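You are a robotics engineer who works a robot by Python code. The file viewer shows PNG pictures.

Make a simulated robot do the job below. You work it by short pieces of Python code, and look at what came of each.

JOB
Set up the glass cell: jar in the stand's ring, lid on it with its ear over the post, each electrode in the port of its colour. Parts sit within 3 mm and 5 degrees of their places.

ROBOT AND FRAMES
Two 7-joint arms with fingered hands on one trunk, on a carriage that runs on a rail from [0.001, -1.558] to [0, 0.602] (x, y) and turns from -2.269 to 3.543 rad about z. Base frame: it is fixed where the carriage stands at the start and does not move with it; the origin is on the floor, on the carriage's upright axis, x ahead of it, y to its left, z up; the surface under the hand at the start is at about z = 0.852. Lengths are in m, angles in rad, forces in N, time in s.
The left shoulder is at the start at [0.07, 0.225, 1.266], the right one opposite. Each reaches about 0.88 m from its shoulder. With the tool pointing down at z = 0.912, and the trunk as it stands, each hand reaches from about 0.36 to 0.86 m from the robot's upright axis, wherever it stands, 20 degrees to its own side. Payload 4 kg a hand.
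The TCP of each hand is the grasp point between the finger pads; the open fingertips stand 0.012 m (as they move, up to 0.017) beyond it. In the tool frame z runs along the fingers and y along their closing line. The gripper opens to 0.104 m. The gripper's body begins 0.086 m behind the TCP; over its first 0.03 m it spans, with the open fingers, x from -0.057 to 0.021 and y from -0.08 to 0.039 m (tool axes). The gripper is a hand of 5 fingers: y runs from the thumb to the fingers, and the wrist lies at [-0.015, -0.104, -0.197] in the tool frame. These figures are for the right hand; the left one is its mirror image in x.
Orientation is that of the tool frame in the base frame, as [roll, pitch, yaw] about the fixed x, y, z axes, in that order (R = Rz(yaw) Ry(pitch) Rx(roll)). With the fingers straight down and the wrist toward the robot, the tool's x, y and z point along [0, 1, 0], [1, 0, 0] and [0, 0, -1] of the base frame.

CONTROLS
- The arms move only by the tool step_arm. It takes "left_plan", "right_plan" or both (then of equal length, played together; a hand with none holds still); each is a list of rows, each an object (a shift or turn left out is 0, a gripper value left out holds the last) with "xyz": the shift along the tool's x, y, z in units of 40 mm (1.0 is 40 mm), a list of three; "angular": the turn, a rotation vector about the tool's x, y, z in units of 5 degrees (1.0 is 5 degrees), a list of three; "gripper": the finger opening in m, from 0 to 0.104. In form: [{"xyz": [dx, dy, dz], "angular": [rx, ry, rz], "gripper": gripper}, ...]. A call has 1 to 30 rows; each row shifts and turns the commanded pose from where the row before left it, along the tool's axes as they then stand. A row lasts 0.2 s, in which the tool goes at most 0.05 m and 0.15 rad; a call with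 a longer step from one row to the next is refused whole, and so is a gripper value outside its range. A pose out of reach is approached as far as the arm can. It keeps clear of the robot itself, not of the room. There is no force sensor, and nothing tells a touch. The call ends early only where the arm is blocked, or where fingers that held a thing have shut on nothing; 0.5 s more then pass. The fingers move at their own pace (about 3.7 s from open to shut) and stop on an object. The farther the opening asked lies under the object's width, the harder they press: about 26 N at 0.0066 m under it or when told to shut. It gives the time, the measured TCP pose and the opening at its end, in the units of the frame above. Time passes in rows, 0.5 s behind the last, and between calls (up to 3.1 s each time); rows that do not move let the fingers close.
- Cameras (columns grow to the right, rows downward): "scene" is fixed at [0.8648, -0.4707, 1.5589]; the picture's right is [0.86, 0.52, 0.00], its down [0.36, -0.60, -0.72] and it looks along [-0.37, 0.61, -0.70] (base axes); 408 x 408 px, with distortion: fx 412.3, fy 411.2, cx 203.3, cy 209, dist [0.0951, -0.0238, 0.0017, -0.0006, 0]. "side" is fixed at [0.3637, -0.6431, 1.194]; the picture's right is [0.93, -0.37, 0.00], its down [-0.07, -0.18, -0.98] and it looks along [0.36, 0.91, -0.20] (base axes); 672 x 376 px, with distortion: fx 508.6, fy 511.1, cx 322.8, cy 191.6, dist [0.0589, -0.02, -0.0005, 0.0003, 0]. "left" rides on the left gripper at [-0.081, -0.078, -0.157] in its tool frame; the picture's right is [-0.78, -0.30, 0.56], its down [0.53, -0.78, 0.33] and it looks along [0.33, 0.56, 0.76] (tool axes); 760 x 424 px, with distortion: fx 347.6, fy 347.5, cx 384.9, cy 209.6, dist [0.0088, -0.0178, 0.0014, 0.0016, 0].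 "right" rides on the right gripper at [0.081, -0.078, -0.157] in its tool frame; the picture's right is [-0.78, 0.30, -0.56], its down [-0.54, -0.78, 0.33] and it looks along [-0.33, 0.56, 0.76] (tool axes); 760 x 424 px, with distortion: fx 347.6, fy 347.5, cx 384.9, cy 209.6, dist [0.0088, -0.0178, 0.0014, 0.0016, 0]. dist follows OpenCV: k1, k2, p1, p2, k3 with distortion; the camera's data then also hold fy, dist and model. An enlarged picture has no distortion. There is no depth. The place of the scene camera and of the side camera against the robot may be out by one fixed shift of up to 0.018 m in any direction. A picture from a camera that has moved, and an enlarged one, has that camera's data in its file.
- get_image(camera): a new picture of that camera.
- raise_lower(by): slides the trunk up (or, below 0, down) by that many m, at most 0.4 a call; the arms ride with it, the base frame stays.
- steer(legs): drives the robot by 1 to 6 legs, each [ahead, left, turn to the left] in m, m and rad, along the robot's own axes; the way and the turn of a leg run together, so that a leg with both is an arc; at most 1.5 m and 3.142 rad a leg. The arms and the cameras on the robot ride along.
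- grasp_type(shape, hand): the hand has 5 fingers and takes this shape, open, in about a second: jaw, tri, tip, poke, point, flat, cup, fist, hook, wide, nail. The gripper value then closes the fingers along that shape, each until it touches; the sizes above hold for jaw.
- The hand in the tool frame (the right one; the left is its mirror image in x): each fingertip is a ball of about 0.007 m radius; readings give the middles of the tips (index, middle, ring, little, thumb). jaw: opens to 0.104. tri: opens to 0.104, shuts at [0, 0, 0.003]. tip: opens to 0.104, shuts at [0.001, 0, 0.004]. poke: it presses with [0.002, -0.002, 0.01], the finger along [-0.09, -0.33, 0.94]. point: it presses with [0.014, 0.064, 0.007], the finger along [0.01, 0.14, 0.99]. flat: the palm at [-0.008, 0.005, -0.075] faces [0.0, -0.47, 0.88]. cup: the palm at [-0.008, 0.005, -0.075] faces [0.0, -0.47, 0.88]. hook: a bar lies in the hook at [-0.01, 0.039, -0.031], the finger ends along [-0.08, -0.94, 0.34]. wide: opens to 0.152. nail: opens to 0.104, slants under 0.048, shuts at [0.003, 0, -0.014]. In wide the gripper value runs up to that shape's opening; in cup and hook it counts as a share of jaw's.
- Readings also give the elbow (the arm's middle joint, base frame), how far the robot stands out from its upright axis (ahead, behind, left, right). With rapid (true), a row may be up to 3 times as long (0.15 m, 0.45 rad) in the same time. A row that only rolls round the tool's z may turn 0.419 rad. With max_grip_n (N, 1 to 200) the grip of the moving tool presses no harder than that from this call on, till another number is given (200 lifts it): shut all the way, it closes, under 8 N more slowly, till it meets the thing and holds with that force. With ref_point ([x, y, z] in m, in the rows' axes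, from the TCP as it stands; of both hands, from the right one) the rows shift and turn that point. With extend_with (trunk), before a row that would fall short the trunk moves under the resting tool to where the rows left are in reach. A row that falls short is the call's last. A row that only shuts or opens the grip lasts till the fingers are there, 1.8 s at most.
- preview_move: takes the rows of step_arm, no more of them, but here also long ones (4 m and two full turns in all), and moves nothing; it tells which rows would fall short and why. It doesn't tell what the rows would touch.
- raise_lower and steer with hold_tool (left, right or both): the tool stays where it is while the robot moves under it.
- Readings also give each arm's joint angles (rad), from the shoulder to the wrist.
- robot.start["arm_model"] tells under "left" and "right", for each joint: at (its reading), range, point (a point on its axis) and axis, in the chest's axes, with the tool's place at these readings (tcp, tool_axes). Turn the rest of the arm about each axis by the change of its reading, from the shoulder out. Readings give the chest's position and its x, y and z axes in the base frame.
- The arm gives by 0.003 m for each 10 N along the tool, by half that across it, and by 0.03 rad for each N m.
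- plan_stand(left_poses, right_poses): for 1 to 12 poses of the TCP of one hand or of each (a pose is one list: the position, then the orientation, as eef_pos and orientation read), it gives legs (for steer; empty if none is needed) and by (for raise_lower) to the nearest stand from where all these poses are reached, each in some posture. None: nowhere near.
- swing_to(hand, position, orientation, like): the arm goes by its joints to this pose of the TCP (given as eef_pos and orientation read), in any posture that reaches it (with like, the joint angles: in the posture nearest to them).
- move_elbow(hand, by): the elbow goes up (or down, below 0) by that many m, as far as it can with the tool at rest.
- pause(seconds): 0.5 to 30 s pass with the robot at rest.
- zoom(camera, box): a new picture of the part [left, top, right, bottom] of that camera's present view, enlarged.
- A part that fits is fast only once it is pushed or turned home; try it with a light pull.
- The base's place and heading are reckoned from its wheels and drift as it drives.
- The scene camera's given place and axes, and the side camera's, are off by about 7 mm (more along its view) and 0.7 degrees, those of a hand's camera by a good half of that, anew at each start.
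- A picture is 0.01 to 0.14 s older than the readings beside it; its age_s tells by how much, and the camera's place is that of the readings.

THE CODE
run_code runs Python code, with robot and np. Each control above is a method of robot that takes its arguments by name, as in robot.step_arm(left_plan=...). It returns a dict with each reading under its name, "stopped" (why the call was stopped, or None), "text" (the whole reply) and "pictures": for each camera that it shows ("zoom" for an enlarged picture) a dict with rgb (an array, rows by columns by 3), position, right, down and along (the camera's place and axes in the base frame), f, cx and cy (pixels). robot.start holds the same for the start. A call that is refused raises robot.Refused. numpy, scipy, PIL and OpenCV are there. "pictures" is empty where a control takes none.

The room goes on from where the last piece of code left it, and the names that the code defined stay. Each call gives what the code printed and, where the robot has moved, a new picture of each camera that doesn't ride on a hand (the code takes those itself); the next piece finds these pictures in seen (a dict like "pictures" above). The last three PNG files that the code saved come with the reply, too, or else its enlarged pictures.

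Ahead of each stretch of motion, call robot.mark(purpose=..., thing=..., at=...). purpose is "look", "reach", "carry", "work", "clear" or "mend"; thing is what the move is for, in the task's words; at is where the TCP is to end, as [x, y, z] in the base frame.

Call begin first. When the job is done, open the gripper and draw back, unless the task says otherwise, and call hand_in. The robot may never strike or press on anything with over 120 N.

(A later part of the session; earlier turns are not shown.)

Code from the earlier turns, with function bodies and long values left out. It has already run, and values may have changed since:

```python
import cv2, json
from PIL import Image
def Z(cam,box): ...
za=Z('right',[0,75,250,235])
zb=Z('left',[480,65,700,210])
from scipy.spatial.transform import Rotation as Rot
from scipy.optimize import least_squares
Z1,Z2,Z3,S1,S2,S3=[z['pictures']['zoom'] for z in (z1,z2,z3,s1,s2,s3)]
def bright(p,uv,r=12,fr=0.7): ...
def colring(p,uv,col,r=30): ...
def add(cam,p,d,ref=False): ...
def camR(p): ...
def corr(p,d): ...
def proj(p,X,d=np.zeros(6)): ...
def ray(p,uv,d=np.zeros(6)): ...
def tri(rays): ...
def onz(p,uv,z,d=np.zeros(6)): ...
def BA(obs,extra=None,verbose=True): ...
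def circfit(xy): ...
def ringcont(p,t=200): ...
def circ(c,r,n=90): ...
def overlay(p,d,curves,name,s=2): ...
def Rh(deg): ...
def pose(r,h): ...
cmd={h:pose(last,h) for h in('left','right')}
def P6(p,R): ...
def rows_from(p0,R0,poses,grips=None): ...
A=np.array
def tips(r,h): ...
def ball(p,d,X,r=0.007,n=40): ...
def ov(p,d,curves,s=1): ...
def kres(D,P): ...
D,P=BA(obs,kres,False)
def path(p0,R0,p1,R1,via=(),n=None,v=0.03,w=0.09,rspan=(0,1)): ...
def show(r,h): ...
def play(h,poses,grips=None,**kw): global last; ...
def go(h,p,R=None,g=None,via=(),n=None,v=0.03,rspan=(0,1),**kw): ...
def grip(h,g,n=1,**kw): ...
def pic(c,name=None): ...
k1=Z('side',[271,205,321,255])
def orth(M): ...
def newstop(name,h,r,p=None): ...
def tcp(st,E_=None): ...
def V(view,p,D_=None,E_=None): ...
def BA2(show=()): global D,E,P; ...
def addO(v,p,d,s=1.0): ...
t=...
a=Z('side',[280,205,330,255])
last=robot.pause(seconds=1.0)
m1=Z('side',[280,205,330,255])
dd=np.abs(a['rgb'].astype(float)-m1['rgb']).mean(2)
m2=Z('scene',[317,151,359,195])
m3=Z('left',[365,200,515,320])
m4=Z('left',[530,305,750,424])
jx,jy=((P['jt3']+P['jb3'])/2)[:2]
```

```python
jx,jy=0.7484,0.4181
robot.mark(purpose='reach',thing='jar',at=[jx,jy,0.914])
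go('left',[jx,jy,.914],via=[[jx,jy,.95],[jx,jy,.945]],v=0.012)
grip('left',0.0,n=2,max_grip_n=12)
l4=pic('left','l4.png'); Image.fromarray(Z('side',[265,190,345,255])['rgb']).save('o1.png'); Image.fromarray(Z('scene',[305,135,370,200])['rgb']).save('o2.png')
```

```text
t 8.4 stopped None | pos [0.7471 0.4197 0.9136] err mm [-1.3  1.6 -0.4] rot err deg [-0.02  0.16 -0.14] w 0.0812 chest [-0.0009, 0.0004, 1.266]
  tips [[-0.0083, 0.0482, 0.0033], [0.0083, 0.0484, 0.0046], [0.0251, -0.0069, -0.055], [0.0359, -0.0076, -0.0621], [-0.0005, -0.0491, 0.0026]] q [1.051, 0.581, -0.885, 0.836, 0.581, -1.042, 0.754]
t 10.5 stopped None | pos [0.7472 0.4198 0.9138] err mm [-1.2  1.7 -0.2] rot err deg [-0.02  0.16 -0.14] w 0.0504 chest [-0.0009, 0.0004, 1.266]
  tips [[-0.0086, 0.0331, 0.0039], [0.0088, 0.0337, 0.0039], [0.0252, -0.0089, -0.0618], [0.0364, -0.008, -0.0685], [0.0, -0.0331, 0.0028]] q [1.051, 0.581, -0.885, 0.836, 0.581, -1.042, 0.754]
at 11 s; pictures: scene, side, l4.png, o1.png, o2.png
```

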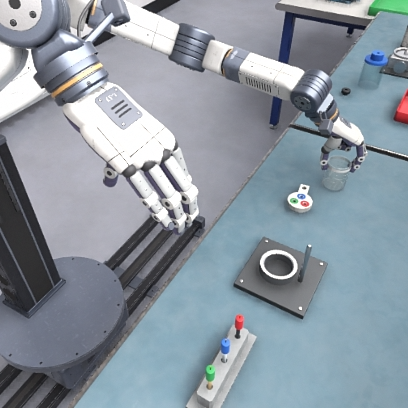

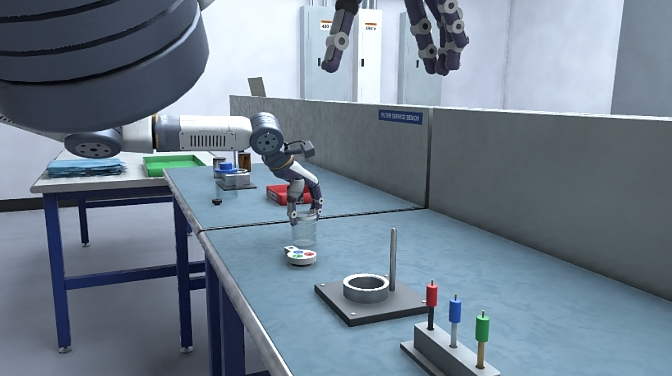

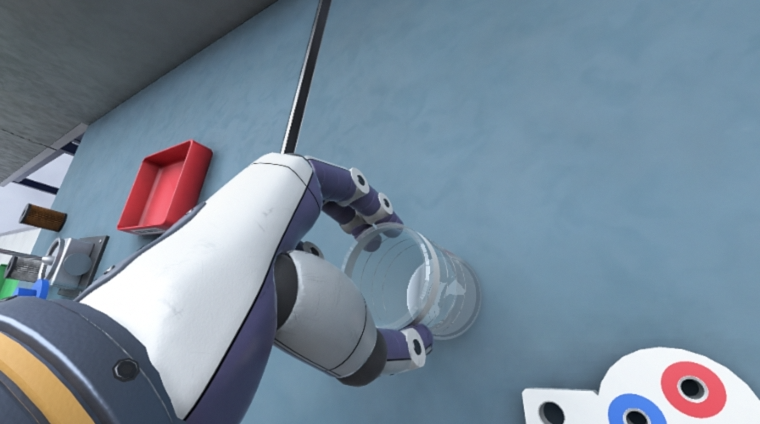

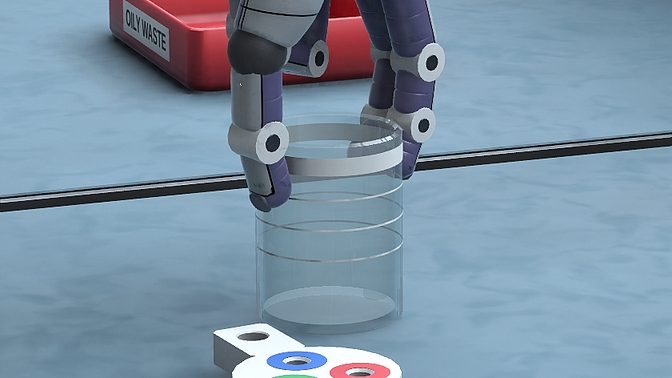

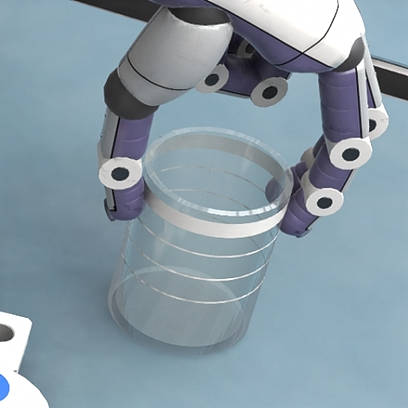

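```python
def ringfit(views):
    best=None
    for z in np.arange(0.882,0.892,0.0002):
        cs=A([circfit(A([onz(V(v,p),u,z)[:2] for u in o[::8]]))[0] for v,p,o in views])
        if best is None or cs.std(0).sum()<best[0]: best=(cs.std(0).sum(),z,cs)
    return best
RV=[(v,p,ringcont(p,205 if v=='R0' else 225)[0]) for v,p in(('scene',Z2),('side',S2),('R0',za),('L0',zb))]
b=ringfit(RV); print(b); ring=np.r_[b[2].mean(0),b[1]]; print(ring)
robot.mark(purpose='carry',thing='jar',at=[float(ring[0]),float(ring[1]),0.926])
go('left',[ring[0],ring[1],.958],Rh(45),via=[[jx,jy,1.02],[.735,.25,.99],[ring[0],ring[1],1.02]],v=0.032,rspan=(0.1,0.9))
l5=pic('left','l5.png'); n1=Z('side',[325,215,415,310]); n2=Z('scene',[250,215,325,290]); Image.fromarray(n1['rgb']).save('o1.png'); Image.fromarray(n2['rgb']).save('o2.png')
```

```text
(np.float64(0.0002456248897886577), np.float64(0.8871999999999994), array([[0.734 , 0.0726],
       [0.734 , 0.0724],
       [0.7342, 0.0726],
       [0.7343, 0.0728]]))
[0.7341 0.0726 0.8872]
t 14.9 stopped None | pos [0.7335 0.0719 0.9572] err mm [-0.6 -0.7 -0.8] rot err deg [-0.06 -0.11  0.22] w 0.05 chest [-0.0003, -0.0001, 1.2651]
  tips [[-0.0086, 0.0331, 0.0039], [0.0088, 0.0337, 0.0039], [0.0253, -0.0053, -0.0662], [0.0372, -0.0058, -0.0704], [0.0, -0.0331, 0.0028]] q [1.187, -0.031, -1.047, 0.764, 0.284, -1.55, 1.447]
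at 15 s; pictures: scene, side, l5.png, o1.png, o2.png
```

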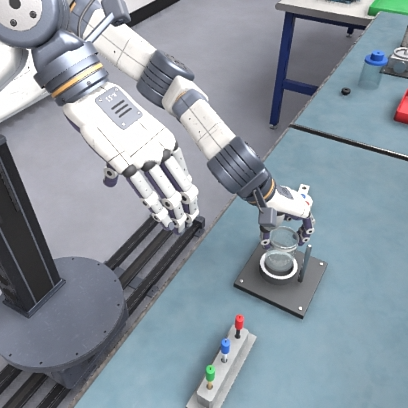

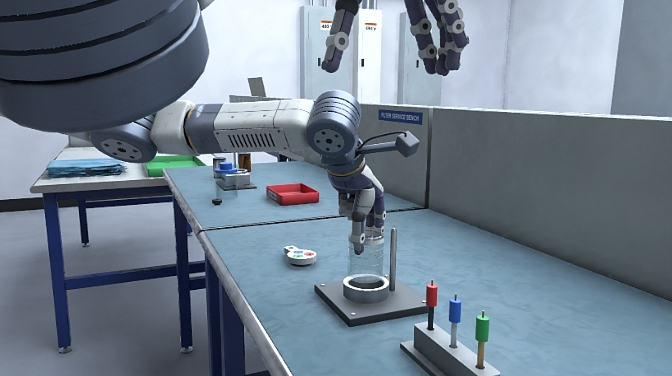

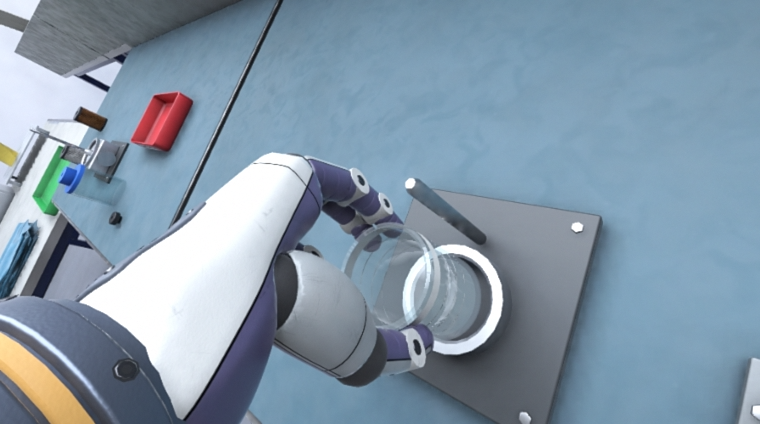

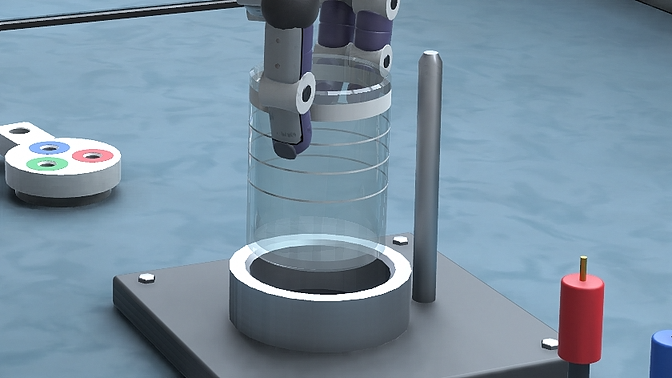

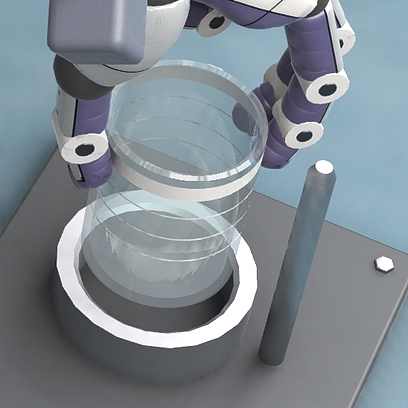

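```python
n1=Z('side',[335,228,400,298]); n2=Z('scene',[256,222,312,282]); n3=Z('left',[335,170,535,365])
newstop('L3','left',last,l5)
addO('L3',l5,{k:bright(l5,uv,8) for k,uv in dict(post=(410,183),FR=(577,227),NR=(524,417)).items() if k!='NR'},0.6)
BA2(['post']); b=ringfit(RV); ring=np.r_[b[2].mean(0),b[1]]; print(ring)
z0=np.zeros(6)
def jarm(x,y,zb): return [circ([x,y,zb+h],r_,60) for h,r_ in((0.075,.029),(0.004,.0262),(0.030,.0292))]
M=jarm(ring[0],ring[1],.8955)+[circ(ring,.0374)]
Image.fromarray(ov(V('side',n1),z0,M,2)).save('o1.png');Image.fromarray(ov(V('scene',n2),z0,M,2)).save('o2.png');Image.fromarray(ov(V('L3',n3),z0,M,2)).save('o3.png')
```

```text
cost 39.5 148
scene [ 0.0015 -0.0054 -0.0066 -0.0006  0.016   0.011 ]
side [ 0.0062 -0.007  -0.0083  0.001   0.0038  0.0004]
left [-0.0046 -0.0037 -0.0035  0.0025  0.0016 -0.0021]
right [ 0.0002 -0.0041 -0.0034 -0.0023 -0.0025  0.0037]
L0 [ 0.3  0.1  0.2 -0.  -0.9 -0.2]
R0 [ 0.2 -0.  -0.3  0.1  0.1 -0.1]
L1 [-0.5  0.1  0.1 -0.5  0.2  0.8]
L2 [ 0.3 -0.4  0.2 -0.4  0.2 -0.5]
L3 [-0.3  0.1 -0.2  0.2  0.2 -0. ]
post [0.7851 0.0728 0.9742] [0.0006 0.0007 0.0009]
big L1 jb2 [2.3 7. ]
[0.7347 0.0729 0.8868]
at 15 s; pictures: o1.png, o2.png, o3.png
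```

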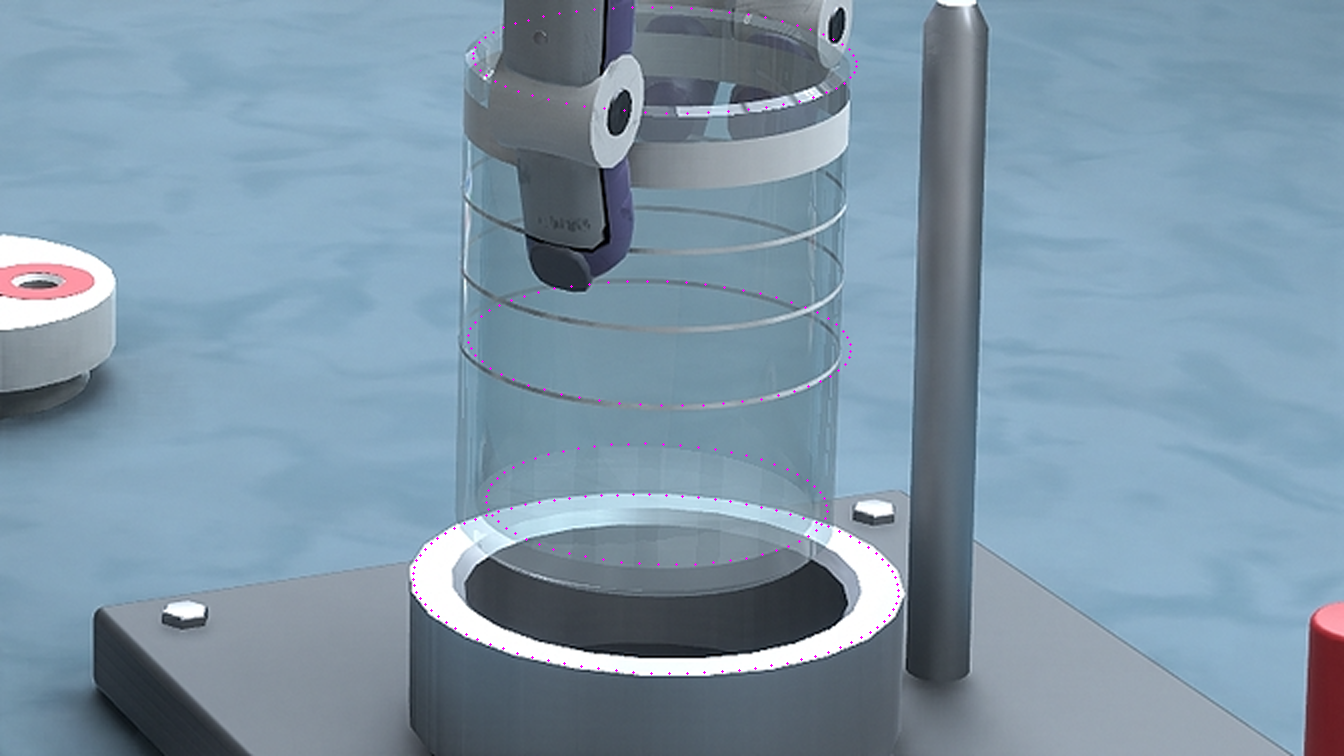

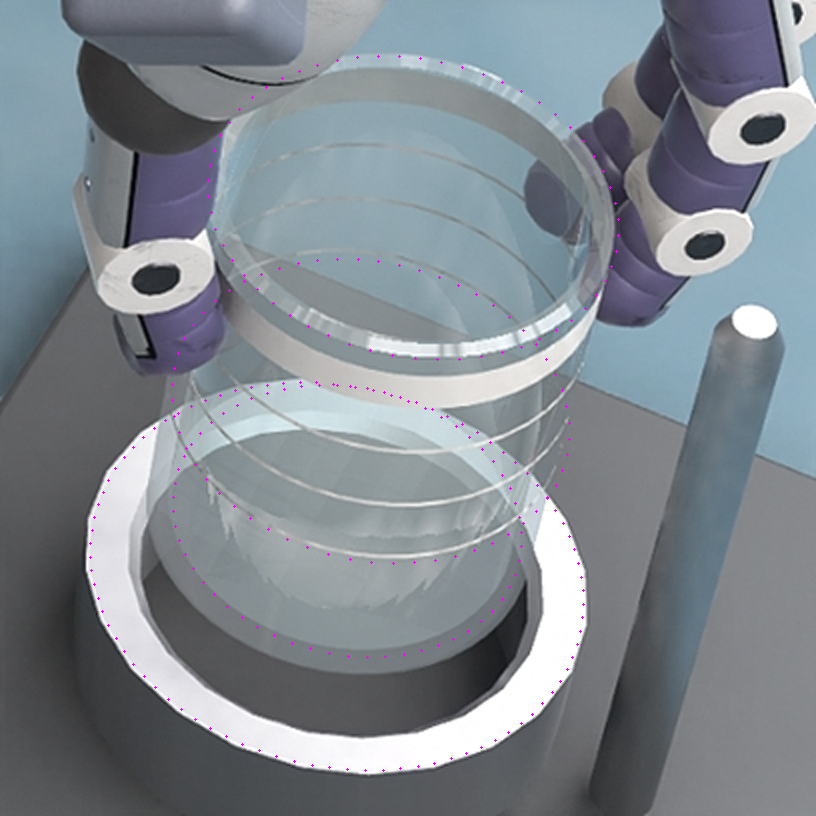

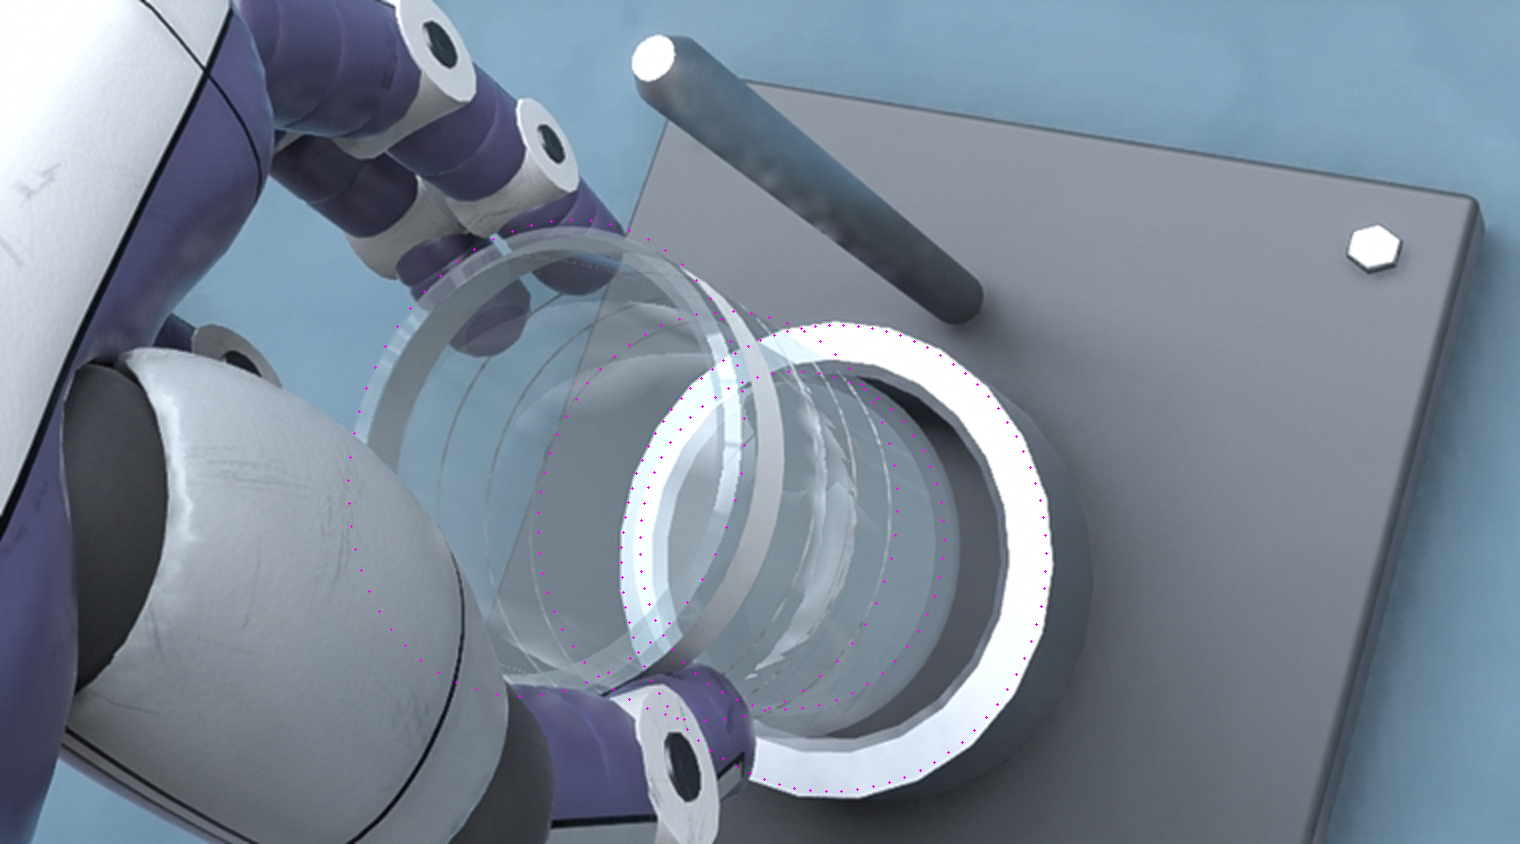

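```python
p=cmd['left'][0]+[.0015,0,0]
robot.mark(purpose='carry',thing='jar',at=[float(p[0]),float(p[1]),0.9252])
go('left',[p[0],p[1],.9252],via=[[p[0],p[1],.958],[p[0],p[1],.955]],n=8)
n1=Z('side',[335,228,400,308]); n2=Z('scene',[252,228,312,292])
M=jarm(ring[0],ring[1],.8637)+[circ(ring,.0374)]
Image.fromarray(ov(V('side',n1),z0,M,2)).save('o1.png');Image.fromarray(ov(V('scene',n2),z0,M,2)).save('o2.png')
```

```text
t 16.8 stopped None | pos [0.7355 0.0734 0.9286] err mm [-0.1  0.8  3.4] rot err deg [-0.06 -0.11  0.22] w 0.049 chest [-0.0007, -0.0002, 1.2648]
  tips [[-0.0097, 0.0319, 0.0035], [0.0078, 0.0325, 0.0042], [0.0253, -0.0053, -0.0662], [0.0372, -0.0058, -0.0704], [0.0012, -0.0335, 0.0031]] q [1.232, -0.03, -1.278, 0.682, 0.478, -1.443, 1.536]
at 17 s; pictures: scene, side, o1.png, o2.png
```

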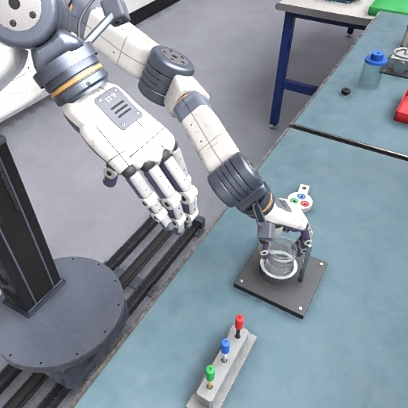

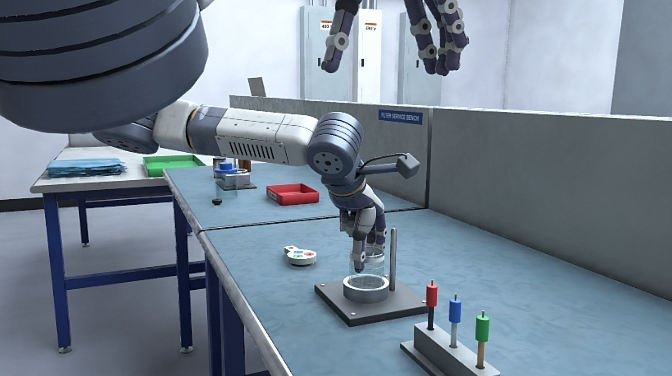

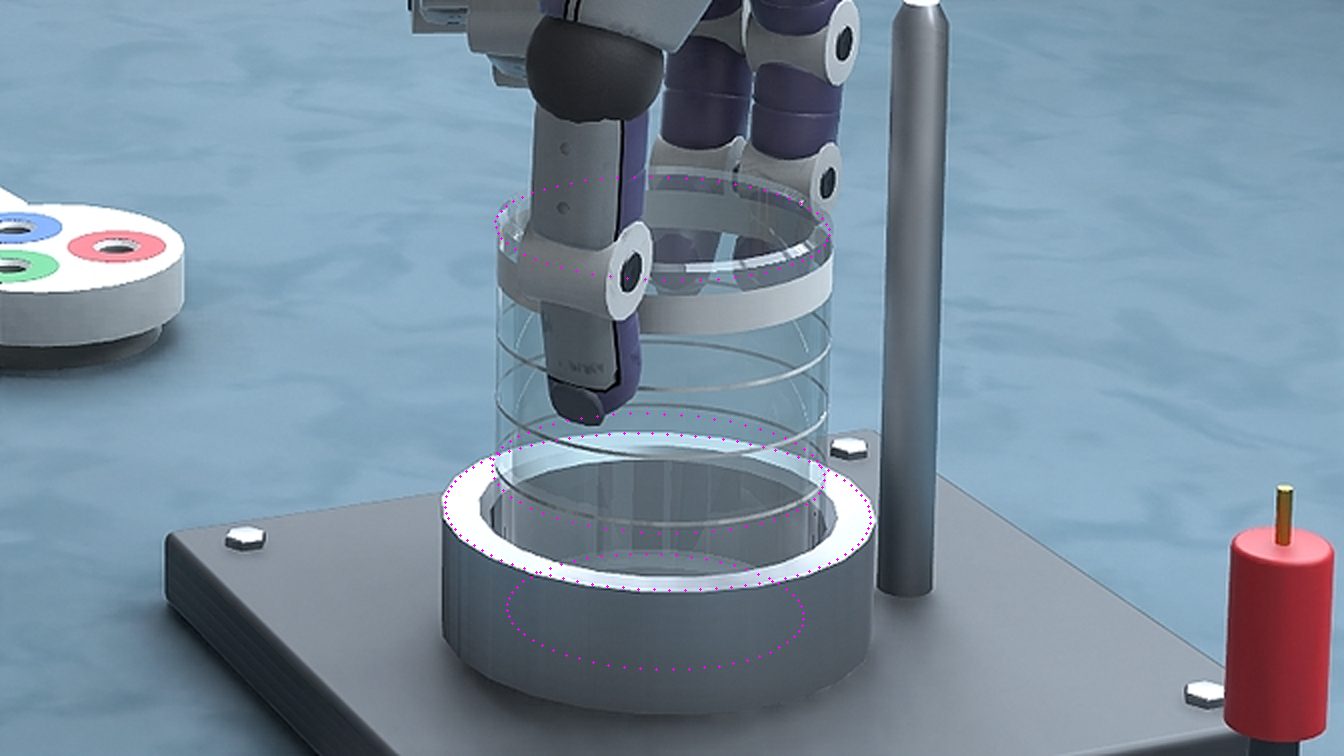

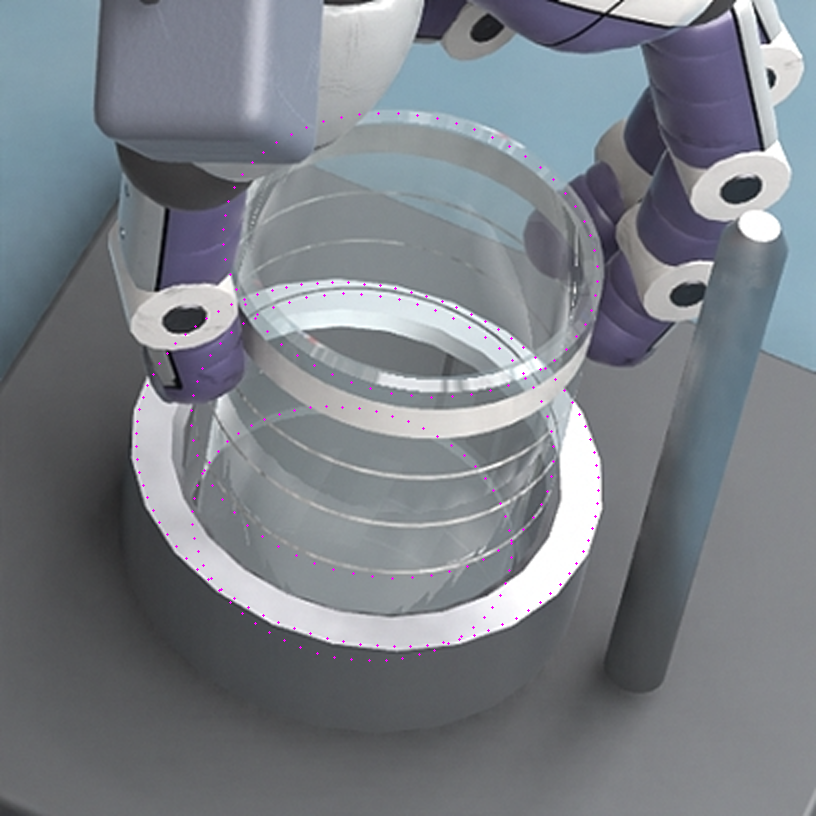

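```python
lc=(P['lr']+P['lg']+P['lb'])/3; ea=np.degrees(np.arctan2(*(P['ear']-lc)[1::-1])); print(lc,ea)
p=cmd['left'][0]
robot.mark(purpose='clear',thing='jar',at=[float(p[0]),float(p[1]),0.99])
grip('left',0.076)
robot.mark(purpose='reach',thing='lid',at=[float(lc[0]),float(lc[1]),0.8675])
ps=path(*cmd['left'],A([lc[0],lc[1],.897]),Rh(ea-68),via=[[p[0],p[1],1.0],[p[0],p[1],1.03],[p[0]-.02,p[1]+.03,1.03],[lc[0],lc[1],1.0],[lc[0],lc[1],.96]],v=0.032,rspan=(0.25,0.9))
print(A([q for q,_ in ps]))
ok=all(q[2]>0.957 or np.hypot(*(q-p)[:2])<0.003 or np.hypot(*(q-p)[:2])>0.12 for q,_ in ps); print(ok)
if ok:
    play('left',ps)
    l6=pic('left','l6.png'); q1=Z('left',[350,220,530,370]); Image.fromarray(q1['rgb']).save('o1.png')
```

```text
[0.6998 0.2982 0.8702] 98.28948448187435
t 18.1 stopped None | pos [0.7347 0.0735 0.9267] err mm [-0.9  0.9  1.5] rot err deg [-0.1  -0.06  0.22] w 0.078 chest [-0.0003, -0.0001, 1.2647]
  tips [[-0.0089, 0.0446, 0.0045], [0.0091, 0.0448, 0.0045], [0.0249, -0.0061, -0.0574], [0.0361, -0.0079, -0.0624], [-0.0002, -0.0456, 0.0032]] q [1.23, -0.031, -1.276, 0.681, 0.478, -1.442, 1.536]
[[0.7356 0.0726 0.9288]
 [0.7356 0.0726 0.9388]
 [0.7355 0.0729 0.9546]
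 [0.7348 0.0746 0.975 ]
 [0.7321 0.0833 0.9973]
 [0.7267 0.1063 1.0103]
 [0.7211 0.1353 1.0123]
 [0.7161 0.1656 1.0089]
 [0.7117 0.1959 1.0021]
 [0.7078 0.2251 0.9925]
 [0.7046 0.2518 0.98  ]
 [0.7022 0.2741 0.9643]
 [0.7006 0.2894 0.9455]
 [0.7    0.2964 0.9263]
 [0.6999 0.2981 0.9106]
 [0.6998 0.2982 0.9006]
 [0.6998 0.2982 0.897 ]]
True
t 22.0 stopped None | pos [0.6995 0.2985 0.8976] err mm [-0.3  0.3  0.6] rot err deg [-0.1   0.05  0.03] w 0.0779 chest [-0.0006, 0.0014, 1.2665]
  tips [[-0.0089, 0.0446, 0.0045], [0.0091, 0.0448, 0.0045], [0.0249, -0.0067, -0.0553], [0.0359, -0.008, -0.062], [-0.0002, -0.0456, 0.0032]] q [1.049, 0.628, -1.197, 1.241, 0.56, -1.208, 1.22]
at 22 s; pictures: scene, side, l6.png, o1.png
```

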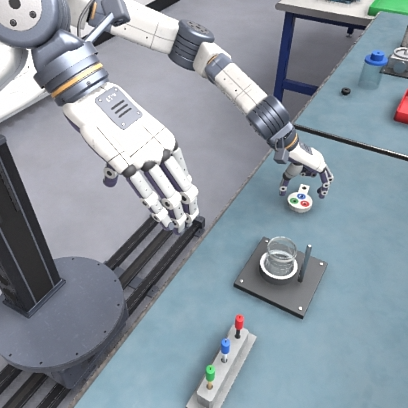

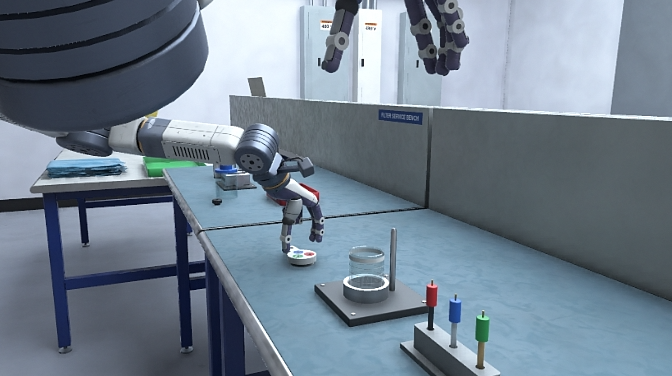

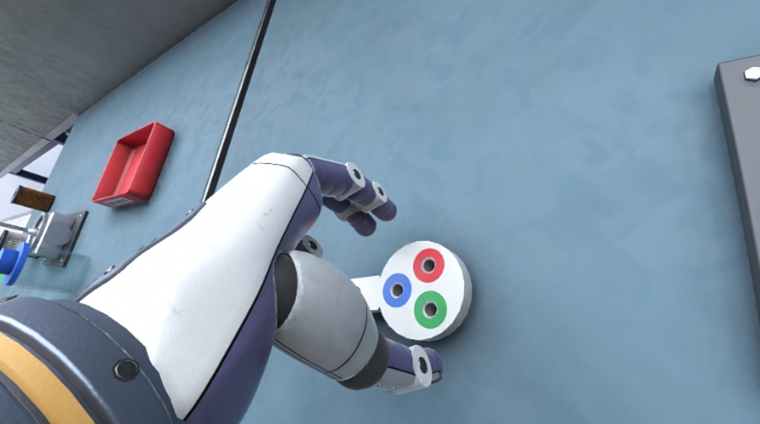

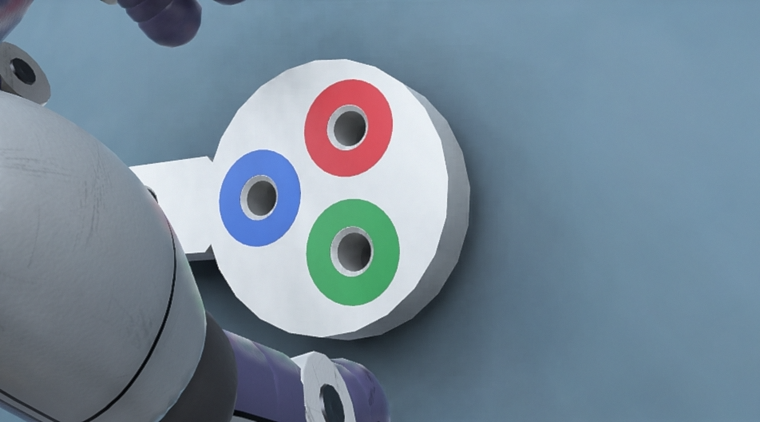

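```python
newstop('L4','left',last,l6)
addO('L4',q1,dict(lr=(347.5,127),lg=(351.5,251.5),lb=(259,197.5)),1.2)
BA2(['lr','lg','lb','ear','post']); b=ringfit(RV); ring=np.r_[b[2].mean(0),b[1]]; print(ring)
lc=(P['lr']+P['lg']+P['lb'])/3; ea=np.degrees(np.arctan2(*(P['ear']-lc)[1::-1])); print(lc,ea)
q2=Z('side',[268,215,338,272]); 
Image.fromarray(ov(V('side',q2),z0,[ball(V('side',q2),z0,X) for X in tips(last,'left')]+[circ(lc,.03)],2)).save('o1.png')
print(robot.preview_move(left_plan=rows_from(*cmd['left'],[(A([lc[0],lc[1],.8675]),Rh(30.3)),(A([lc[0],lc[1],.99]),Rh(30.3)),(A([.739,.07,1.005]),Rh(-70)),(A([.739,.07,.945]),Rh(-70))]))['text'].split('\n')[0])
```

```text
cost 39.9 154
scene [ 0.0015 -0.0053 -0.0064 -0.0003  0.0161  0.0109]
side [ 0.0062 -0.0069 -0.008   0.0013  0.0036  0.0006]
left [-0.0045 -0.0037 -0.0035  0.0025  0.0013 -0.002 ]
right [ 0.0002 -0.0041 -0.0033 -0.0022 -0.0027  0.0039]
L0 [ 0.3  0.2  0.3 -0.  -0.9 -0.2]
R0 [ 0.2  0.  -0.3  0.1  0.1 -0.1]
L1 [-0.5  0.2  0.1 -0.5  0.2  0.8]
L2 [ 0.2 -0.3  0.3 -0.3  0.2 -0.5]
L3 [-0.4  0.2 -0.2  0.3  0.2  0. ]
L4 [ 0.1 -0.3 -0.2 -0.  -0.   0. ]
lr [0.714  0.2927 0.8704] [0.0007 0.0007 0.0009]
lg [0.6878 0.2888 0.8704] [0.0007 0.0007 0.0009]
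lb [0.6975 0.3134 0.8704] [0.0007 0.0007 0.0009]
ear [0.6926 0.3479 0.8696] [0.0007 0.0007 0.001 ]
post [0.7851 0.0729 0.9743] [0.0006 0.0007 0.0009]
big L1 jb2 [2.2 7. ]
[0.7346 0.0729 0.887 ]
[0.6998 0.2983 0.8704] 98.29421099660591
every row is in reach
at 22 s; pictures: scene, side, o1.png
```

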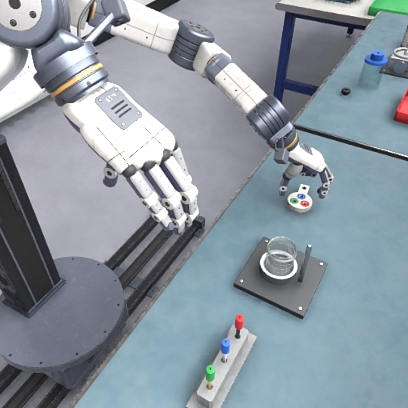

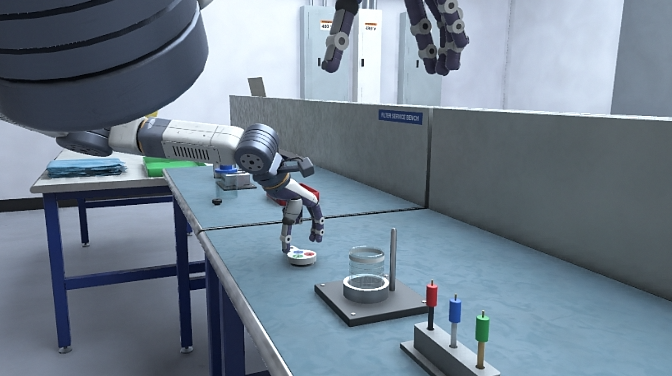

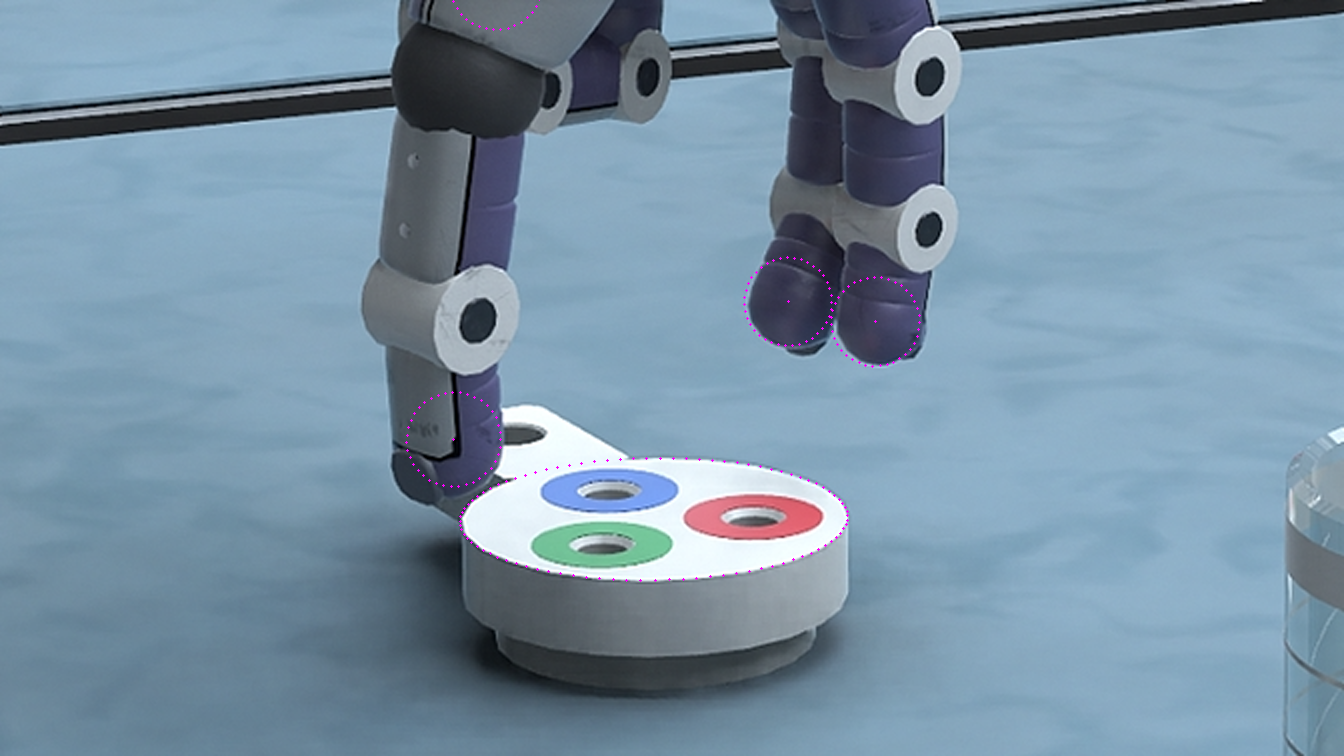

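```python
robot.mark(purpose='reach',thing='lid',at=[float(lc[0]),float(lc[1]),0.8678])
go('left',[lc[0]+.0003,lc[1]+.0002,.8678],v=0.012)
grip('left',0.0,n=2,max_grip_n=12)
l7=pic('left'); q3=Z('left',[330,210,500,360]); q4=Z('side',[268,222,338,279]); q5=Z('scene',[272,165,337,225])
Image.fromarray(q3['rgb']).save('o1.png');Image.fromarray(ov(V('side',q4),z0,[circ(lc,.03)],1)).save('o2.png');Image.fromarray(ov(V('scene',q5),z0,[circ(lc,.03)],1)).save('o3.png')
```

```text
t 23.1 stopped None | pos [0.7003 0.2984 0.868 ] err mm [ 0.2 -0.1  0.2] rot err deg [-0.1   0.05  0.03] w 0.0779 chest [-0.0006, 0.0015, 1.2664]
  tips [[-0.0089, 0.0446, 0.0045], [0.0091, 0.0448, 0.0045], [0.0249, -0.0067, -0.0553], [0.0359, -0.008, -0.062], [-0.0002, -0.0456, 0.0032]] q [1.026, 0.606, -1.23, 1.182, 0.545, -1.145, 1.243]
t 25.3 stopped None | pos [0.7006 0.2983 0.8681] err mm [ 0.5 -0.2  0.3] rot err deg [-0.04 -0.05  0.03] w 0.0512 chest [-0.0005, 0.0015, 1.2664]
  tips [[-0.0082, 0.0311, 0.0034], [0.0089, 0.0309, 0.0043], [0.0258, -0.0072, -0.062], [0.0356, -0.007, -0.0684], [0.0, -0.0368, 0.0029]] q [1.028, 0.606, -1.23, 1.183, 0.545, -1.145, 1.244]
at 25 s; pictures: scene, side, o1.png, o2.png, o3.png
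```

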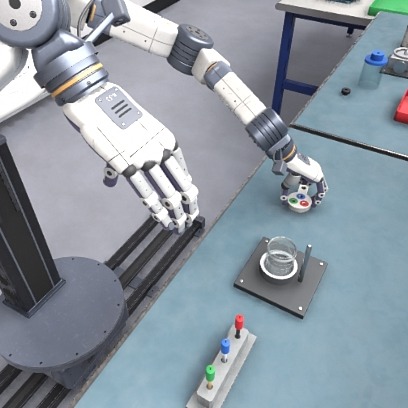

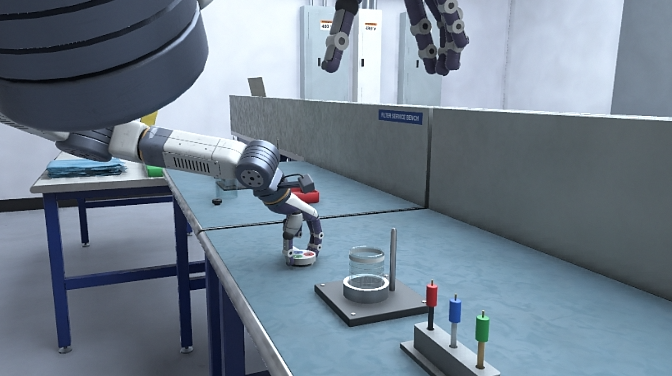

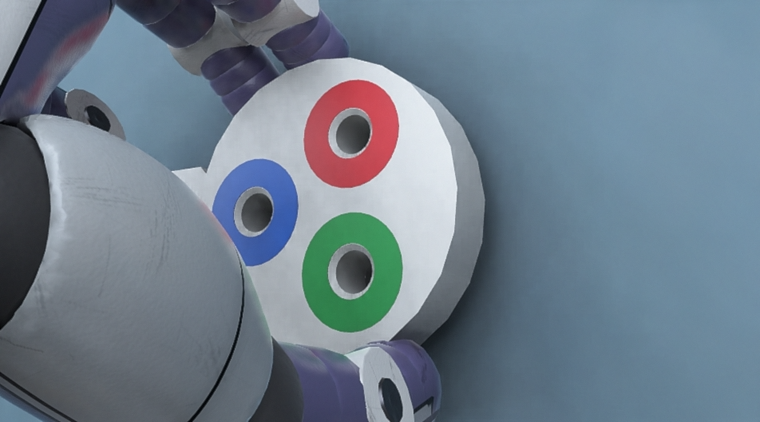

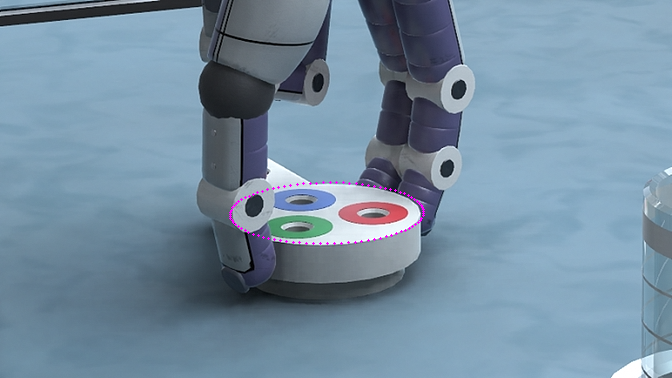

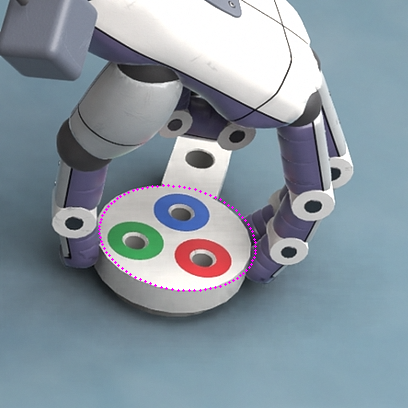

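```python
PORT={k:0.01512*A([np.cos(np.radians(a)),np.sin(np.radians(a)),0]) for k,a in(('b',0),('g',120),('r',-120))}
def cmask(p,col):
    w=cv2.GaussianBlur(p['rgb'],(3,3),0).astype(float); R,G,B=w[...,0],w[...,1],w[...,2]
    return {'r':(R-G>45),'g':(G-R>32)&(G-B>15),'b':(B-R>60)&(B-G>35)}[col].astype(np.uint8)
def planept(w,uv,c,R):
    d=np.c_[(uv[:,0]-w['cx'])/w['f'],(uv[:,1]-w['cy'])/w['f'],np.ones(len(uv))]@camR(w).T
    t=((c-w['position'])@R[:,2])/(d@R[:,2]); return (w['position']+d*t[:,None]-c)@R
def lidfit(ws,c0,R0):
    data=[]
    for w in ws:
        for k in 'rgb':
            cs,_=cv2.findContours(cmask(w,k),cv2.RETR_LIST,cv2.CHAIN_APPROX_NONE)
            cs=[c[:,0] for c in cs if len(c)>25]
            if not cs: continue
            uv=np.vstack(cs).astype(float); rr=np.linalg.norm(planept(w,uv,c0,R0)-PORT[k],axis=1); uv=uv[rr<0.02]
            if len(uv)>20: data.append((w,k,uv))
    def res(x):
        c=c0+x[:3]; R=Rot.from_rotvec(x[3:6]).as_matrix()@R0; out=[]
        for w,k,uv in data:
            q=planept(w,uv,c,R)-PORT[k]; rr=np.linalg.norm(q,axis=1); tr=np.where(rr>0.008,x[6],x[7])
            X=c+(PORT[k]+q*(tr/rr)[:,None])@R.T; T=np.cross(R[:,2],(q/rr[:,None])@R.T)
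            a=proj(w,X); t=proj(w,X+1e-5*T)-a; t/=np.linalg.norm(t,axis=1)[:,None]
            out.append((uv-a)[:,0]*t[:,1]-(uv-a)[:,1]*t[:,0])
        return np.concatenate(out+[[(x[6]-.0108)/1e-5,(x[7]-.0052)/1e-5]])
    x=np.r_[np.zeros(6),.0108,.0052]
    for fs in (6,2,1): s=least_squares(res,x,loss='cauchy',f_scale=fs,x_scale=[.001]*3+[.03]*3+[.001]*2); x=s.x
    c=c0+x[:3]; R=Rot.from_rotvec(x[3:6]).as_matrix()@R0
    print('lid',c,'rpy',Rot.from_matrix(R).as_euler('xyz',degrees=True).round(2),'med res',np.median(np.abs(s.fun)).round(2),x[6:],'ear',c+R@[.0502,0,0])
    return c,R
Rz=lambda d: Rot.from_euler('z',d,degrees=True).as_matrix()
print('before'); lidfit([V('L4',q1),V('side',q2),V('scene',Z1)],lc,Rz(ea))
newstop('L5','left',last,l7)
c,R=lidfit([V('side',q4),V('scene',q5)],lc,Rz(ea)); lidfit([V('L5',q3)],lc,Rz(ea))
def retarget(h,c,R,ct,Rt):
    p,Q=cmd[h]; dR=Rt@R.T; return ct+dR@(p-c),dR@Q
print(retarget('left',c,R,A([ring[0],ring[1],.996]),Rz(0)))
```

```text
before
lid [0.6998 0.2984 0.8705] rpy [-0.1  -0.26 98.54] med res 0.35 [0.0108 0.0051] ear [0.6924 0.3481 0.8707]
lid [0.6985 0.2975 0.8706] rpy [-0.02 -0.12 98.48] med res 0.36 [0.0106 0.0051] ear [0.6911 0.3471 0.8707]
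lid [0.6986 0.2975 0.8722] rpy [ 0.38  0.13 98.61] med res 0.25 [0.0107 0.0051] ear [0.6911 0.3471 0.8721]
(array([0.7354, 0.0712, 0.9932]), array([[ 0.9284,  0.3715, -0.0021],
       [ 0.3715, -0.9284,  0.0003],
       [-0.0018, -0.0011, -1.    ]]))
at 25 s; pictures: none, as the robot has not moved
```

```python
p0=cmd['left'][0]; pt=A([.7354,.0712,.9925])
robot.mark(purpose='carry',thing='lid',at=[.7354,.0712,.949])
go('left',pt,Rh(-68.2),via=[[p0[0],p0[1],.99],[.715,.2,1.03],[pt[0],pt[1],1.04]],n=26,rspan=(0.06,0.97))
l8=pic('left','l8.png'); newstop('L6','left',last,l8)
u1=Z('side',[335,195,410,260]); u2=Z('scene',[260,205,325,270]); u3=Z('left',[330,210,500,360]); Image.fromarray(u1['rgb']).save('o1.png'); Image.fromarray(u2['rgb']).save('o2.png')
```

```text
t 30.8 stopped None | pos [0.7348 0.0712 0.9931] err mm [-0.6  0.   0.6] rot err deg [-0.14 -0.06  0.14] w 0.051 chest [0.0003, 0.0007, 1.2657]
  tips [[-0.0097, 0.0313, 0.0037], [0.0089, 0.0309, 0.0043], [0.0256, -0.0034, -0.0649], [0.0364, -0.0061, -0.0709], [0.0, -0.0368, 0.0029]] q [1.321, 0.154, -1.049, 0.548, 1.552, -1.19, -0.958]
at 31 s; pictures: scene, side, l8.png, o1.png, o2.png
```

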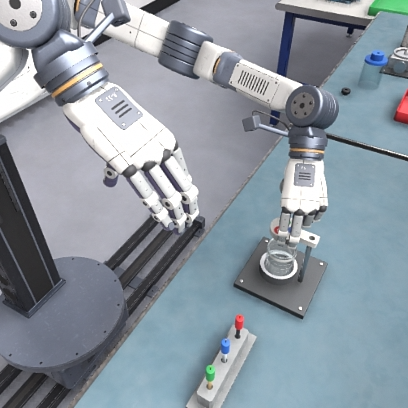

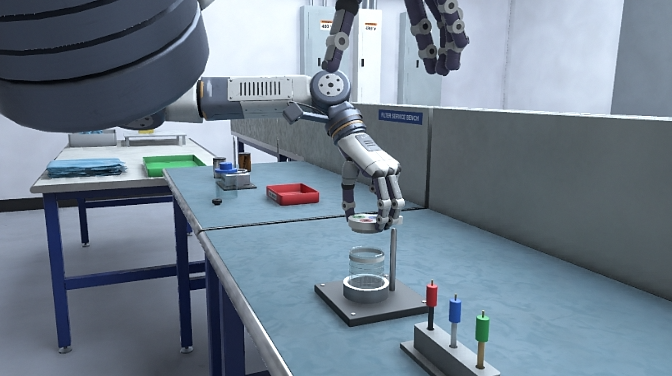

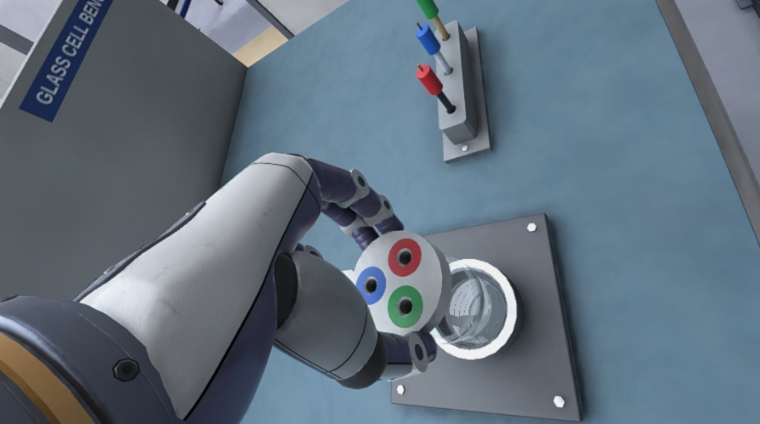

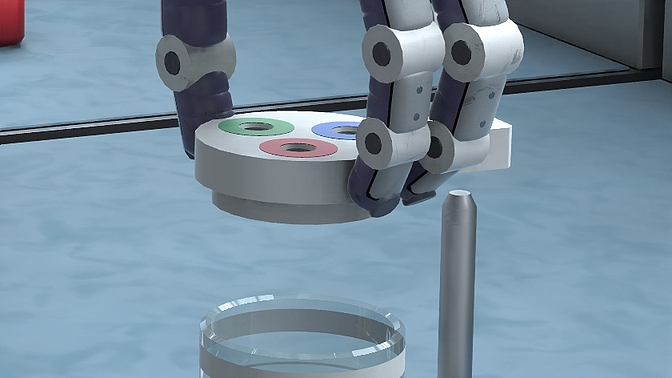

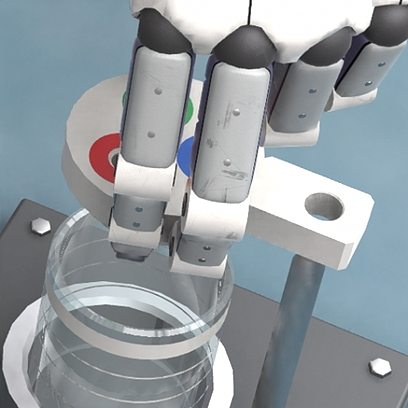

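```python
u4=Z('left',[380,205,600,424]); u5=Z('left',[385,0,515,165])
w=V('L6',u4)
addO('L6',u4,{k:bright(u4,proj(w,P[k]),16) for k in('NR','NL','FL')},0.8)
addO('L6',u5,{k:bright(u5,proj(V('L6',u5),P[k]),12) for k in('rb',)},1.5)
BA2(['post','pr','pb','pg']); b=ringfit(RV); ring=np.r_[b[2].mean(0),b[1]]; print(ring)
u6=Z('right',[60,70,180,160])
c0=A([.7345,.073,.996])
lidfit([V('L6',u3)],c0,Rz(0)); lidfit([V('side',u1),V('scene',u2)],c0,Rz(0)); c,R=lidfit([V('side',u1),V('scene',u2),V('L6',u3)],c0,Rz(0))
print('ear by scene',onz(V('scene',u2),(324,206.5),c[2]-.0003))
print('jar top',tri([ray(V('side',u1),(303,326)),ray(V('scene',u2),(140,272))]))
def lidm(c,R):
    return [c+circ([0,0,0],.03)@R.T,c+circ([0,0,-.012],.03)@R.T,c+circ([.0502,0,-.0003],.0058,30)@R.T]+[c+circ(PORT[k],.0108,30)@R.T for k in 'rgb']
M=lidm(c,R)+[circ([ring[0],ring[1],.940],.029)]
Image.fromarray(ov(V('side',u1),z0,M,2)).save('o1.png');Image.fromarray(ov(V('scene',u2),z0,M,2)).save('o2.png');Image.fromarray(ov(V('R0',u6),z0,M,1)).save('o3.png')
```

```text
cost 43.6 162
scene [ 0.0015 -0.0054 -0.0069 -0.0009  0.0161  0.0105]
side [ 0.0065 -0.0067 -0.0084  0.0015  0.0037 -0.0004]
left [-0.004  -0.0038 -0.0039  0.0034  0.0007 -0.0026]
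right [ 0.0001 -0.0039 -0.0032 -0.0015 -0.002   0.0039]
L0 [ 0.3  0.1  0.1  0.4 -0.7  0.1]
R0 [ 0.3 -0.1 -0.3  0.1  0.  -0.1]
L1 [-0.5  0.2  0.1 -0.5  0.2  0.9]
L2 [ 0.3 -0.2  0.3 -0.3  0.2 -0.5]
L3 [-0.4  0.2 -0.1  0.2  0.2  0. ]
L4 [ 0.2 -0.3 -0.2 -0.  -0.   0. ]
L5 [ 0. -0. -0. -0. -0. -0.]
L6 [-0.3  0.1  0.1 -0.3  0.2 -0.3]
post [0.7854 0.0725 0.9744] [0.0005 0.0005 0.0008]
pr [ 0.7351 -0.1178  0.959 ] [0.0006 0.0005 0.0009]
pb [ 0.735  -0.1679  0.9588] [0.0006 0.0006 0.0009]
pg [ 0.735  -0.2181  0.9586] [0.0007 0.0007 0.0009]
big L1 jb2 [2.4 7.1]
[0.7349 0.0724 0.8872]
lid [0.7337 0.0733 0.9967] rpy [-0.13  0.91  0.31] med res 0.28 [0.0106 0.0051] ear [0.7838 0.0736 0.9959]
lid [0.7344 0.0733 0.9965] rpy [-1.34  1.08  0.08] med res 0.56 [0.0104 0.0065] ear [0.7846 0.0733 0.9956]
lid [0.7339 0.0732 0.9964] rpy [-0.73  0.88  0.12] med res 0.61 [0.0106 0.0052] ear [0.7841 0.0733 0.9956]
ear by scene [0.7852 0.0726 0.9961]
jar top [0.7357 0.0707 0.9402]
at 31 s; pictures: o1.png, o2.png, o3.png
```

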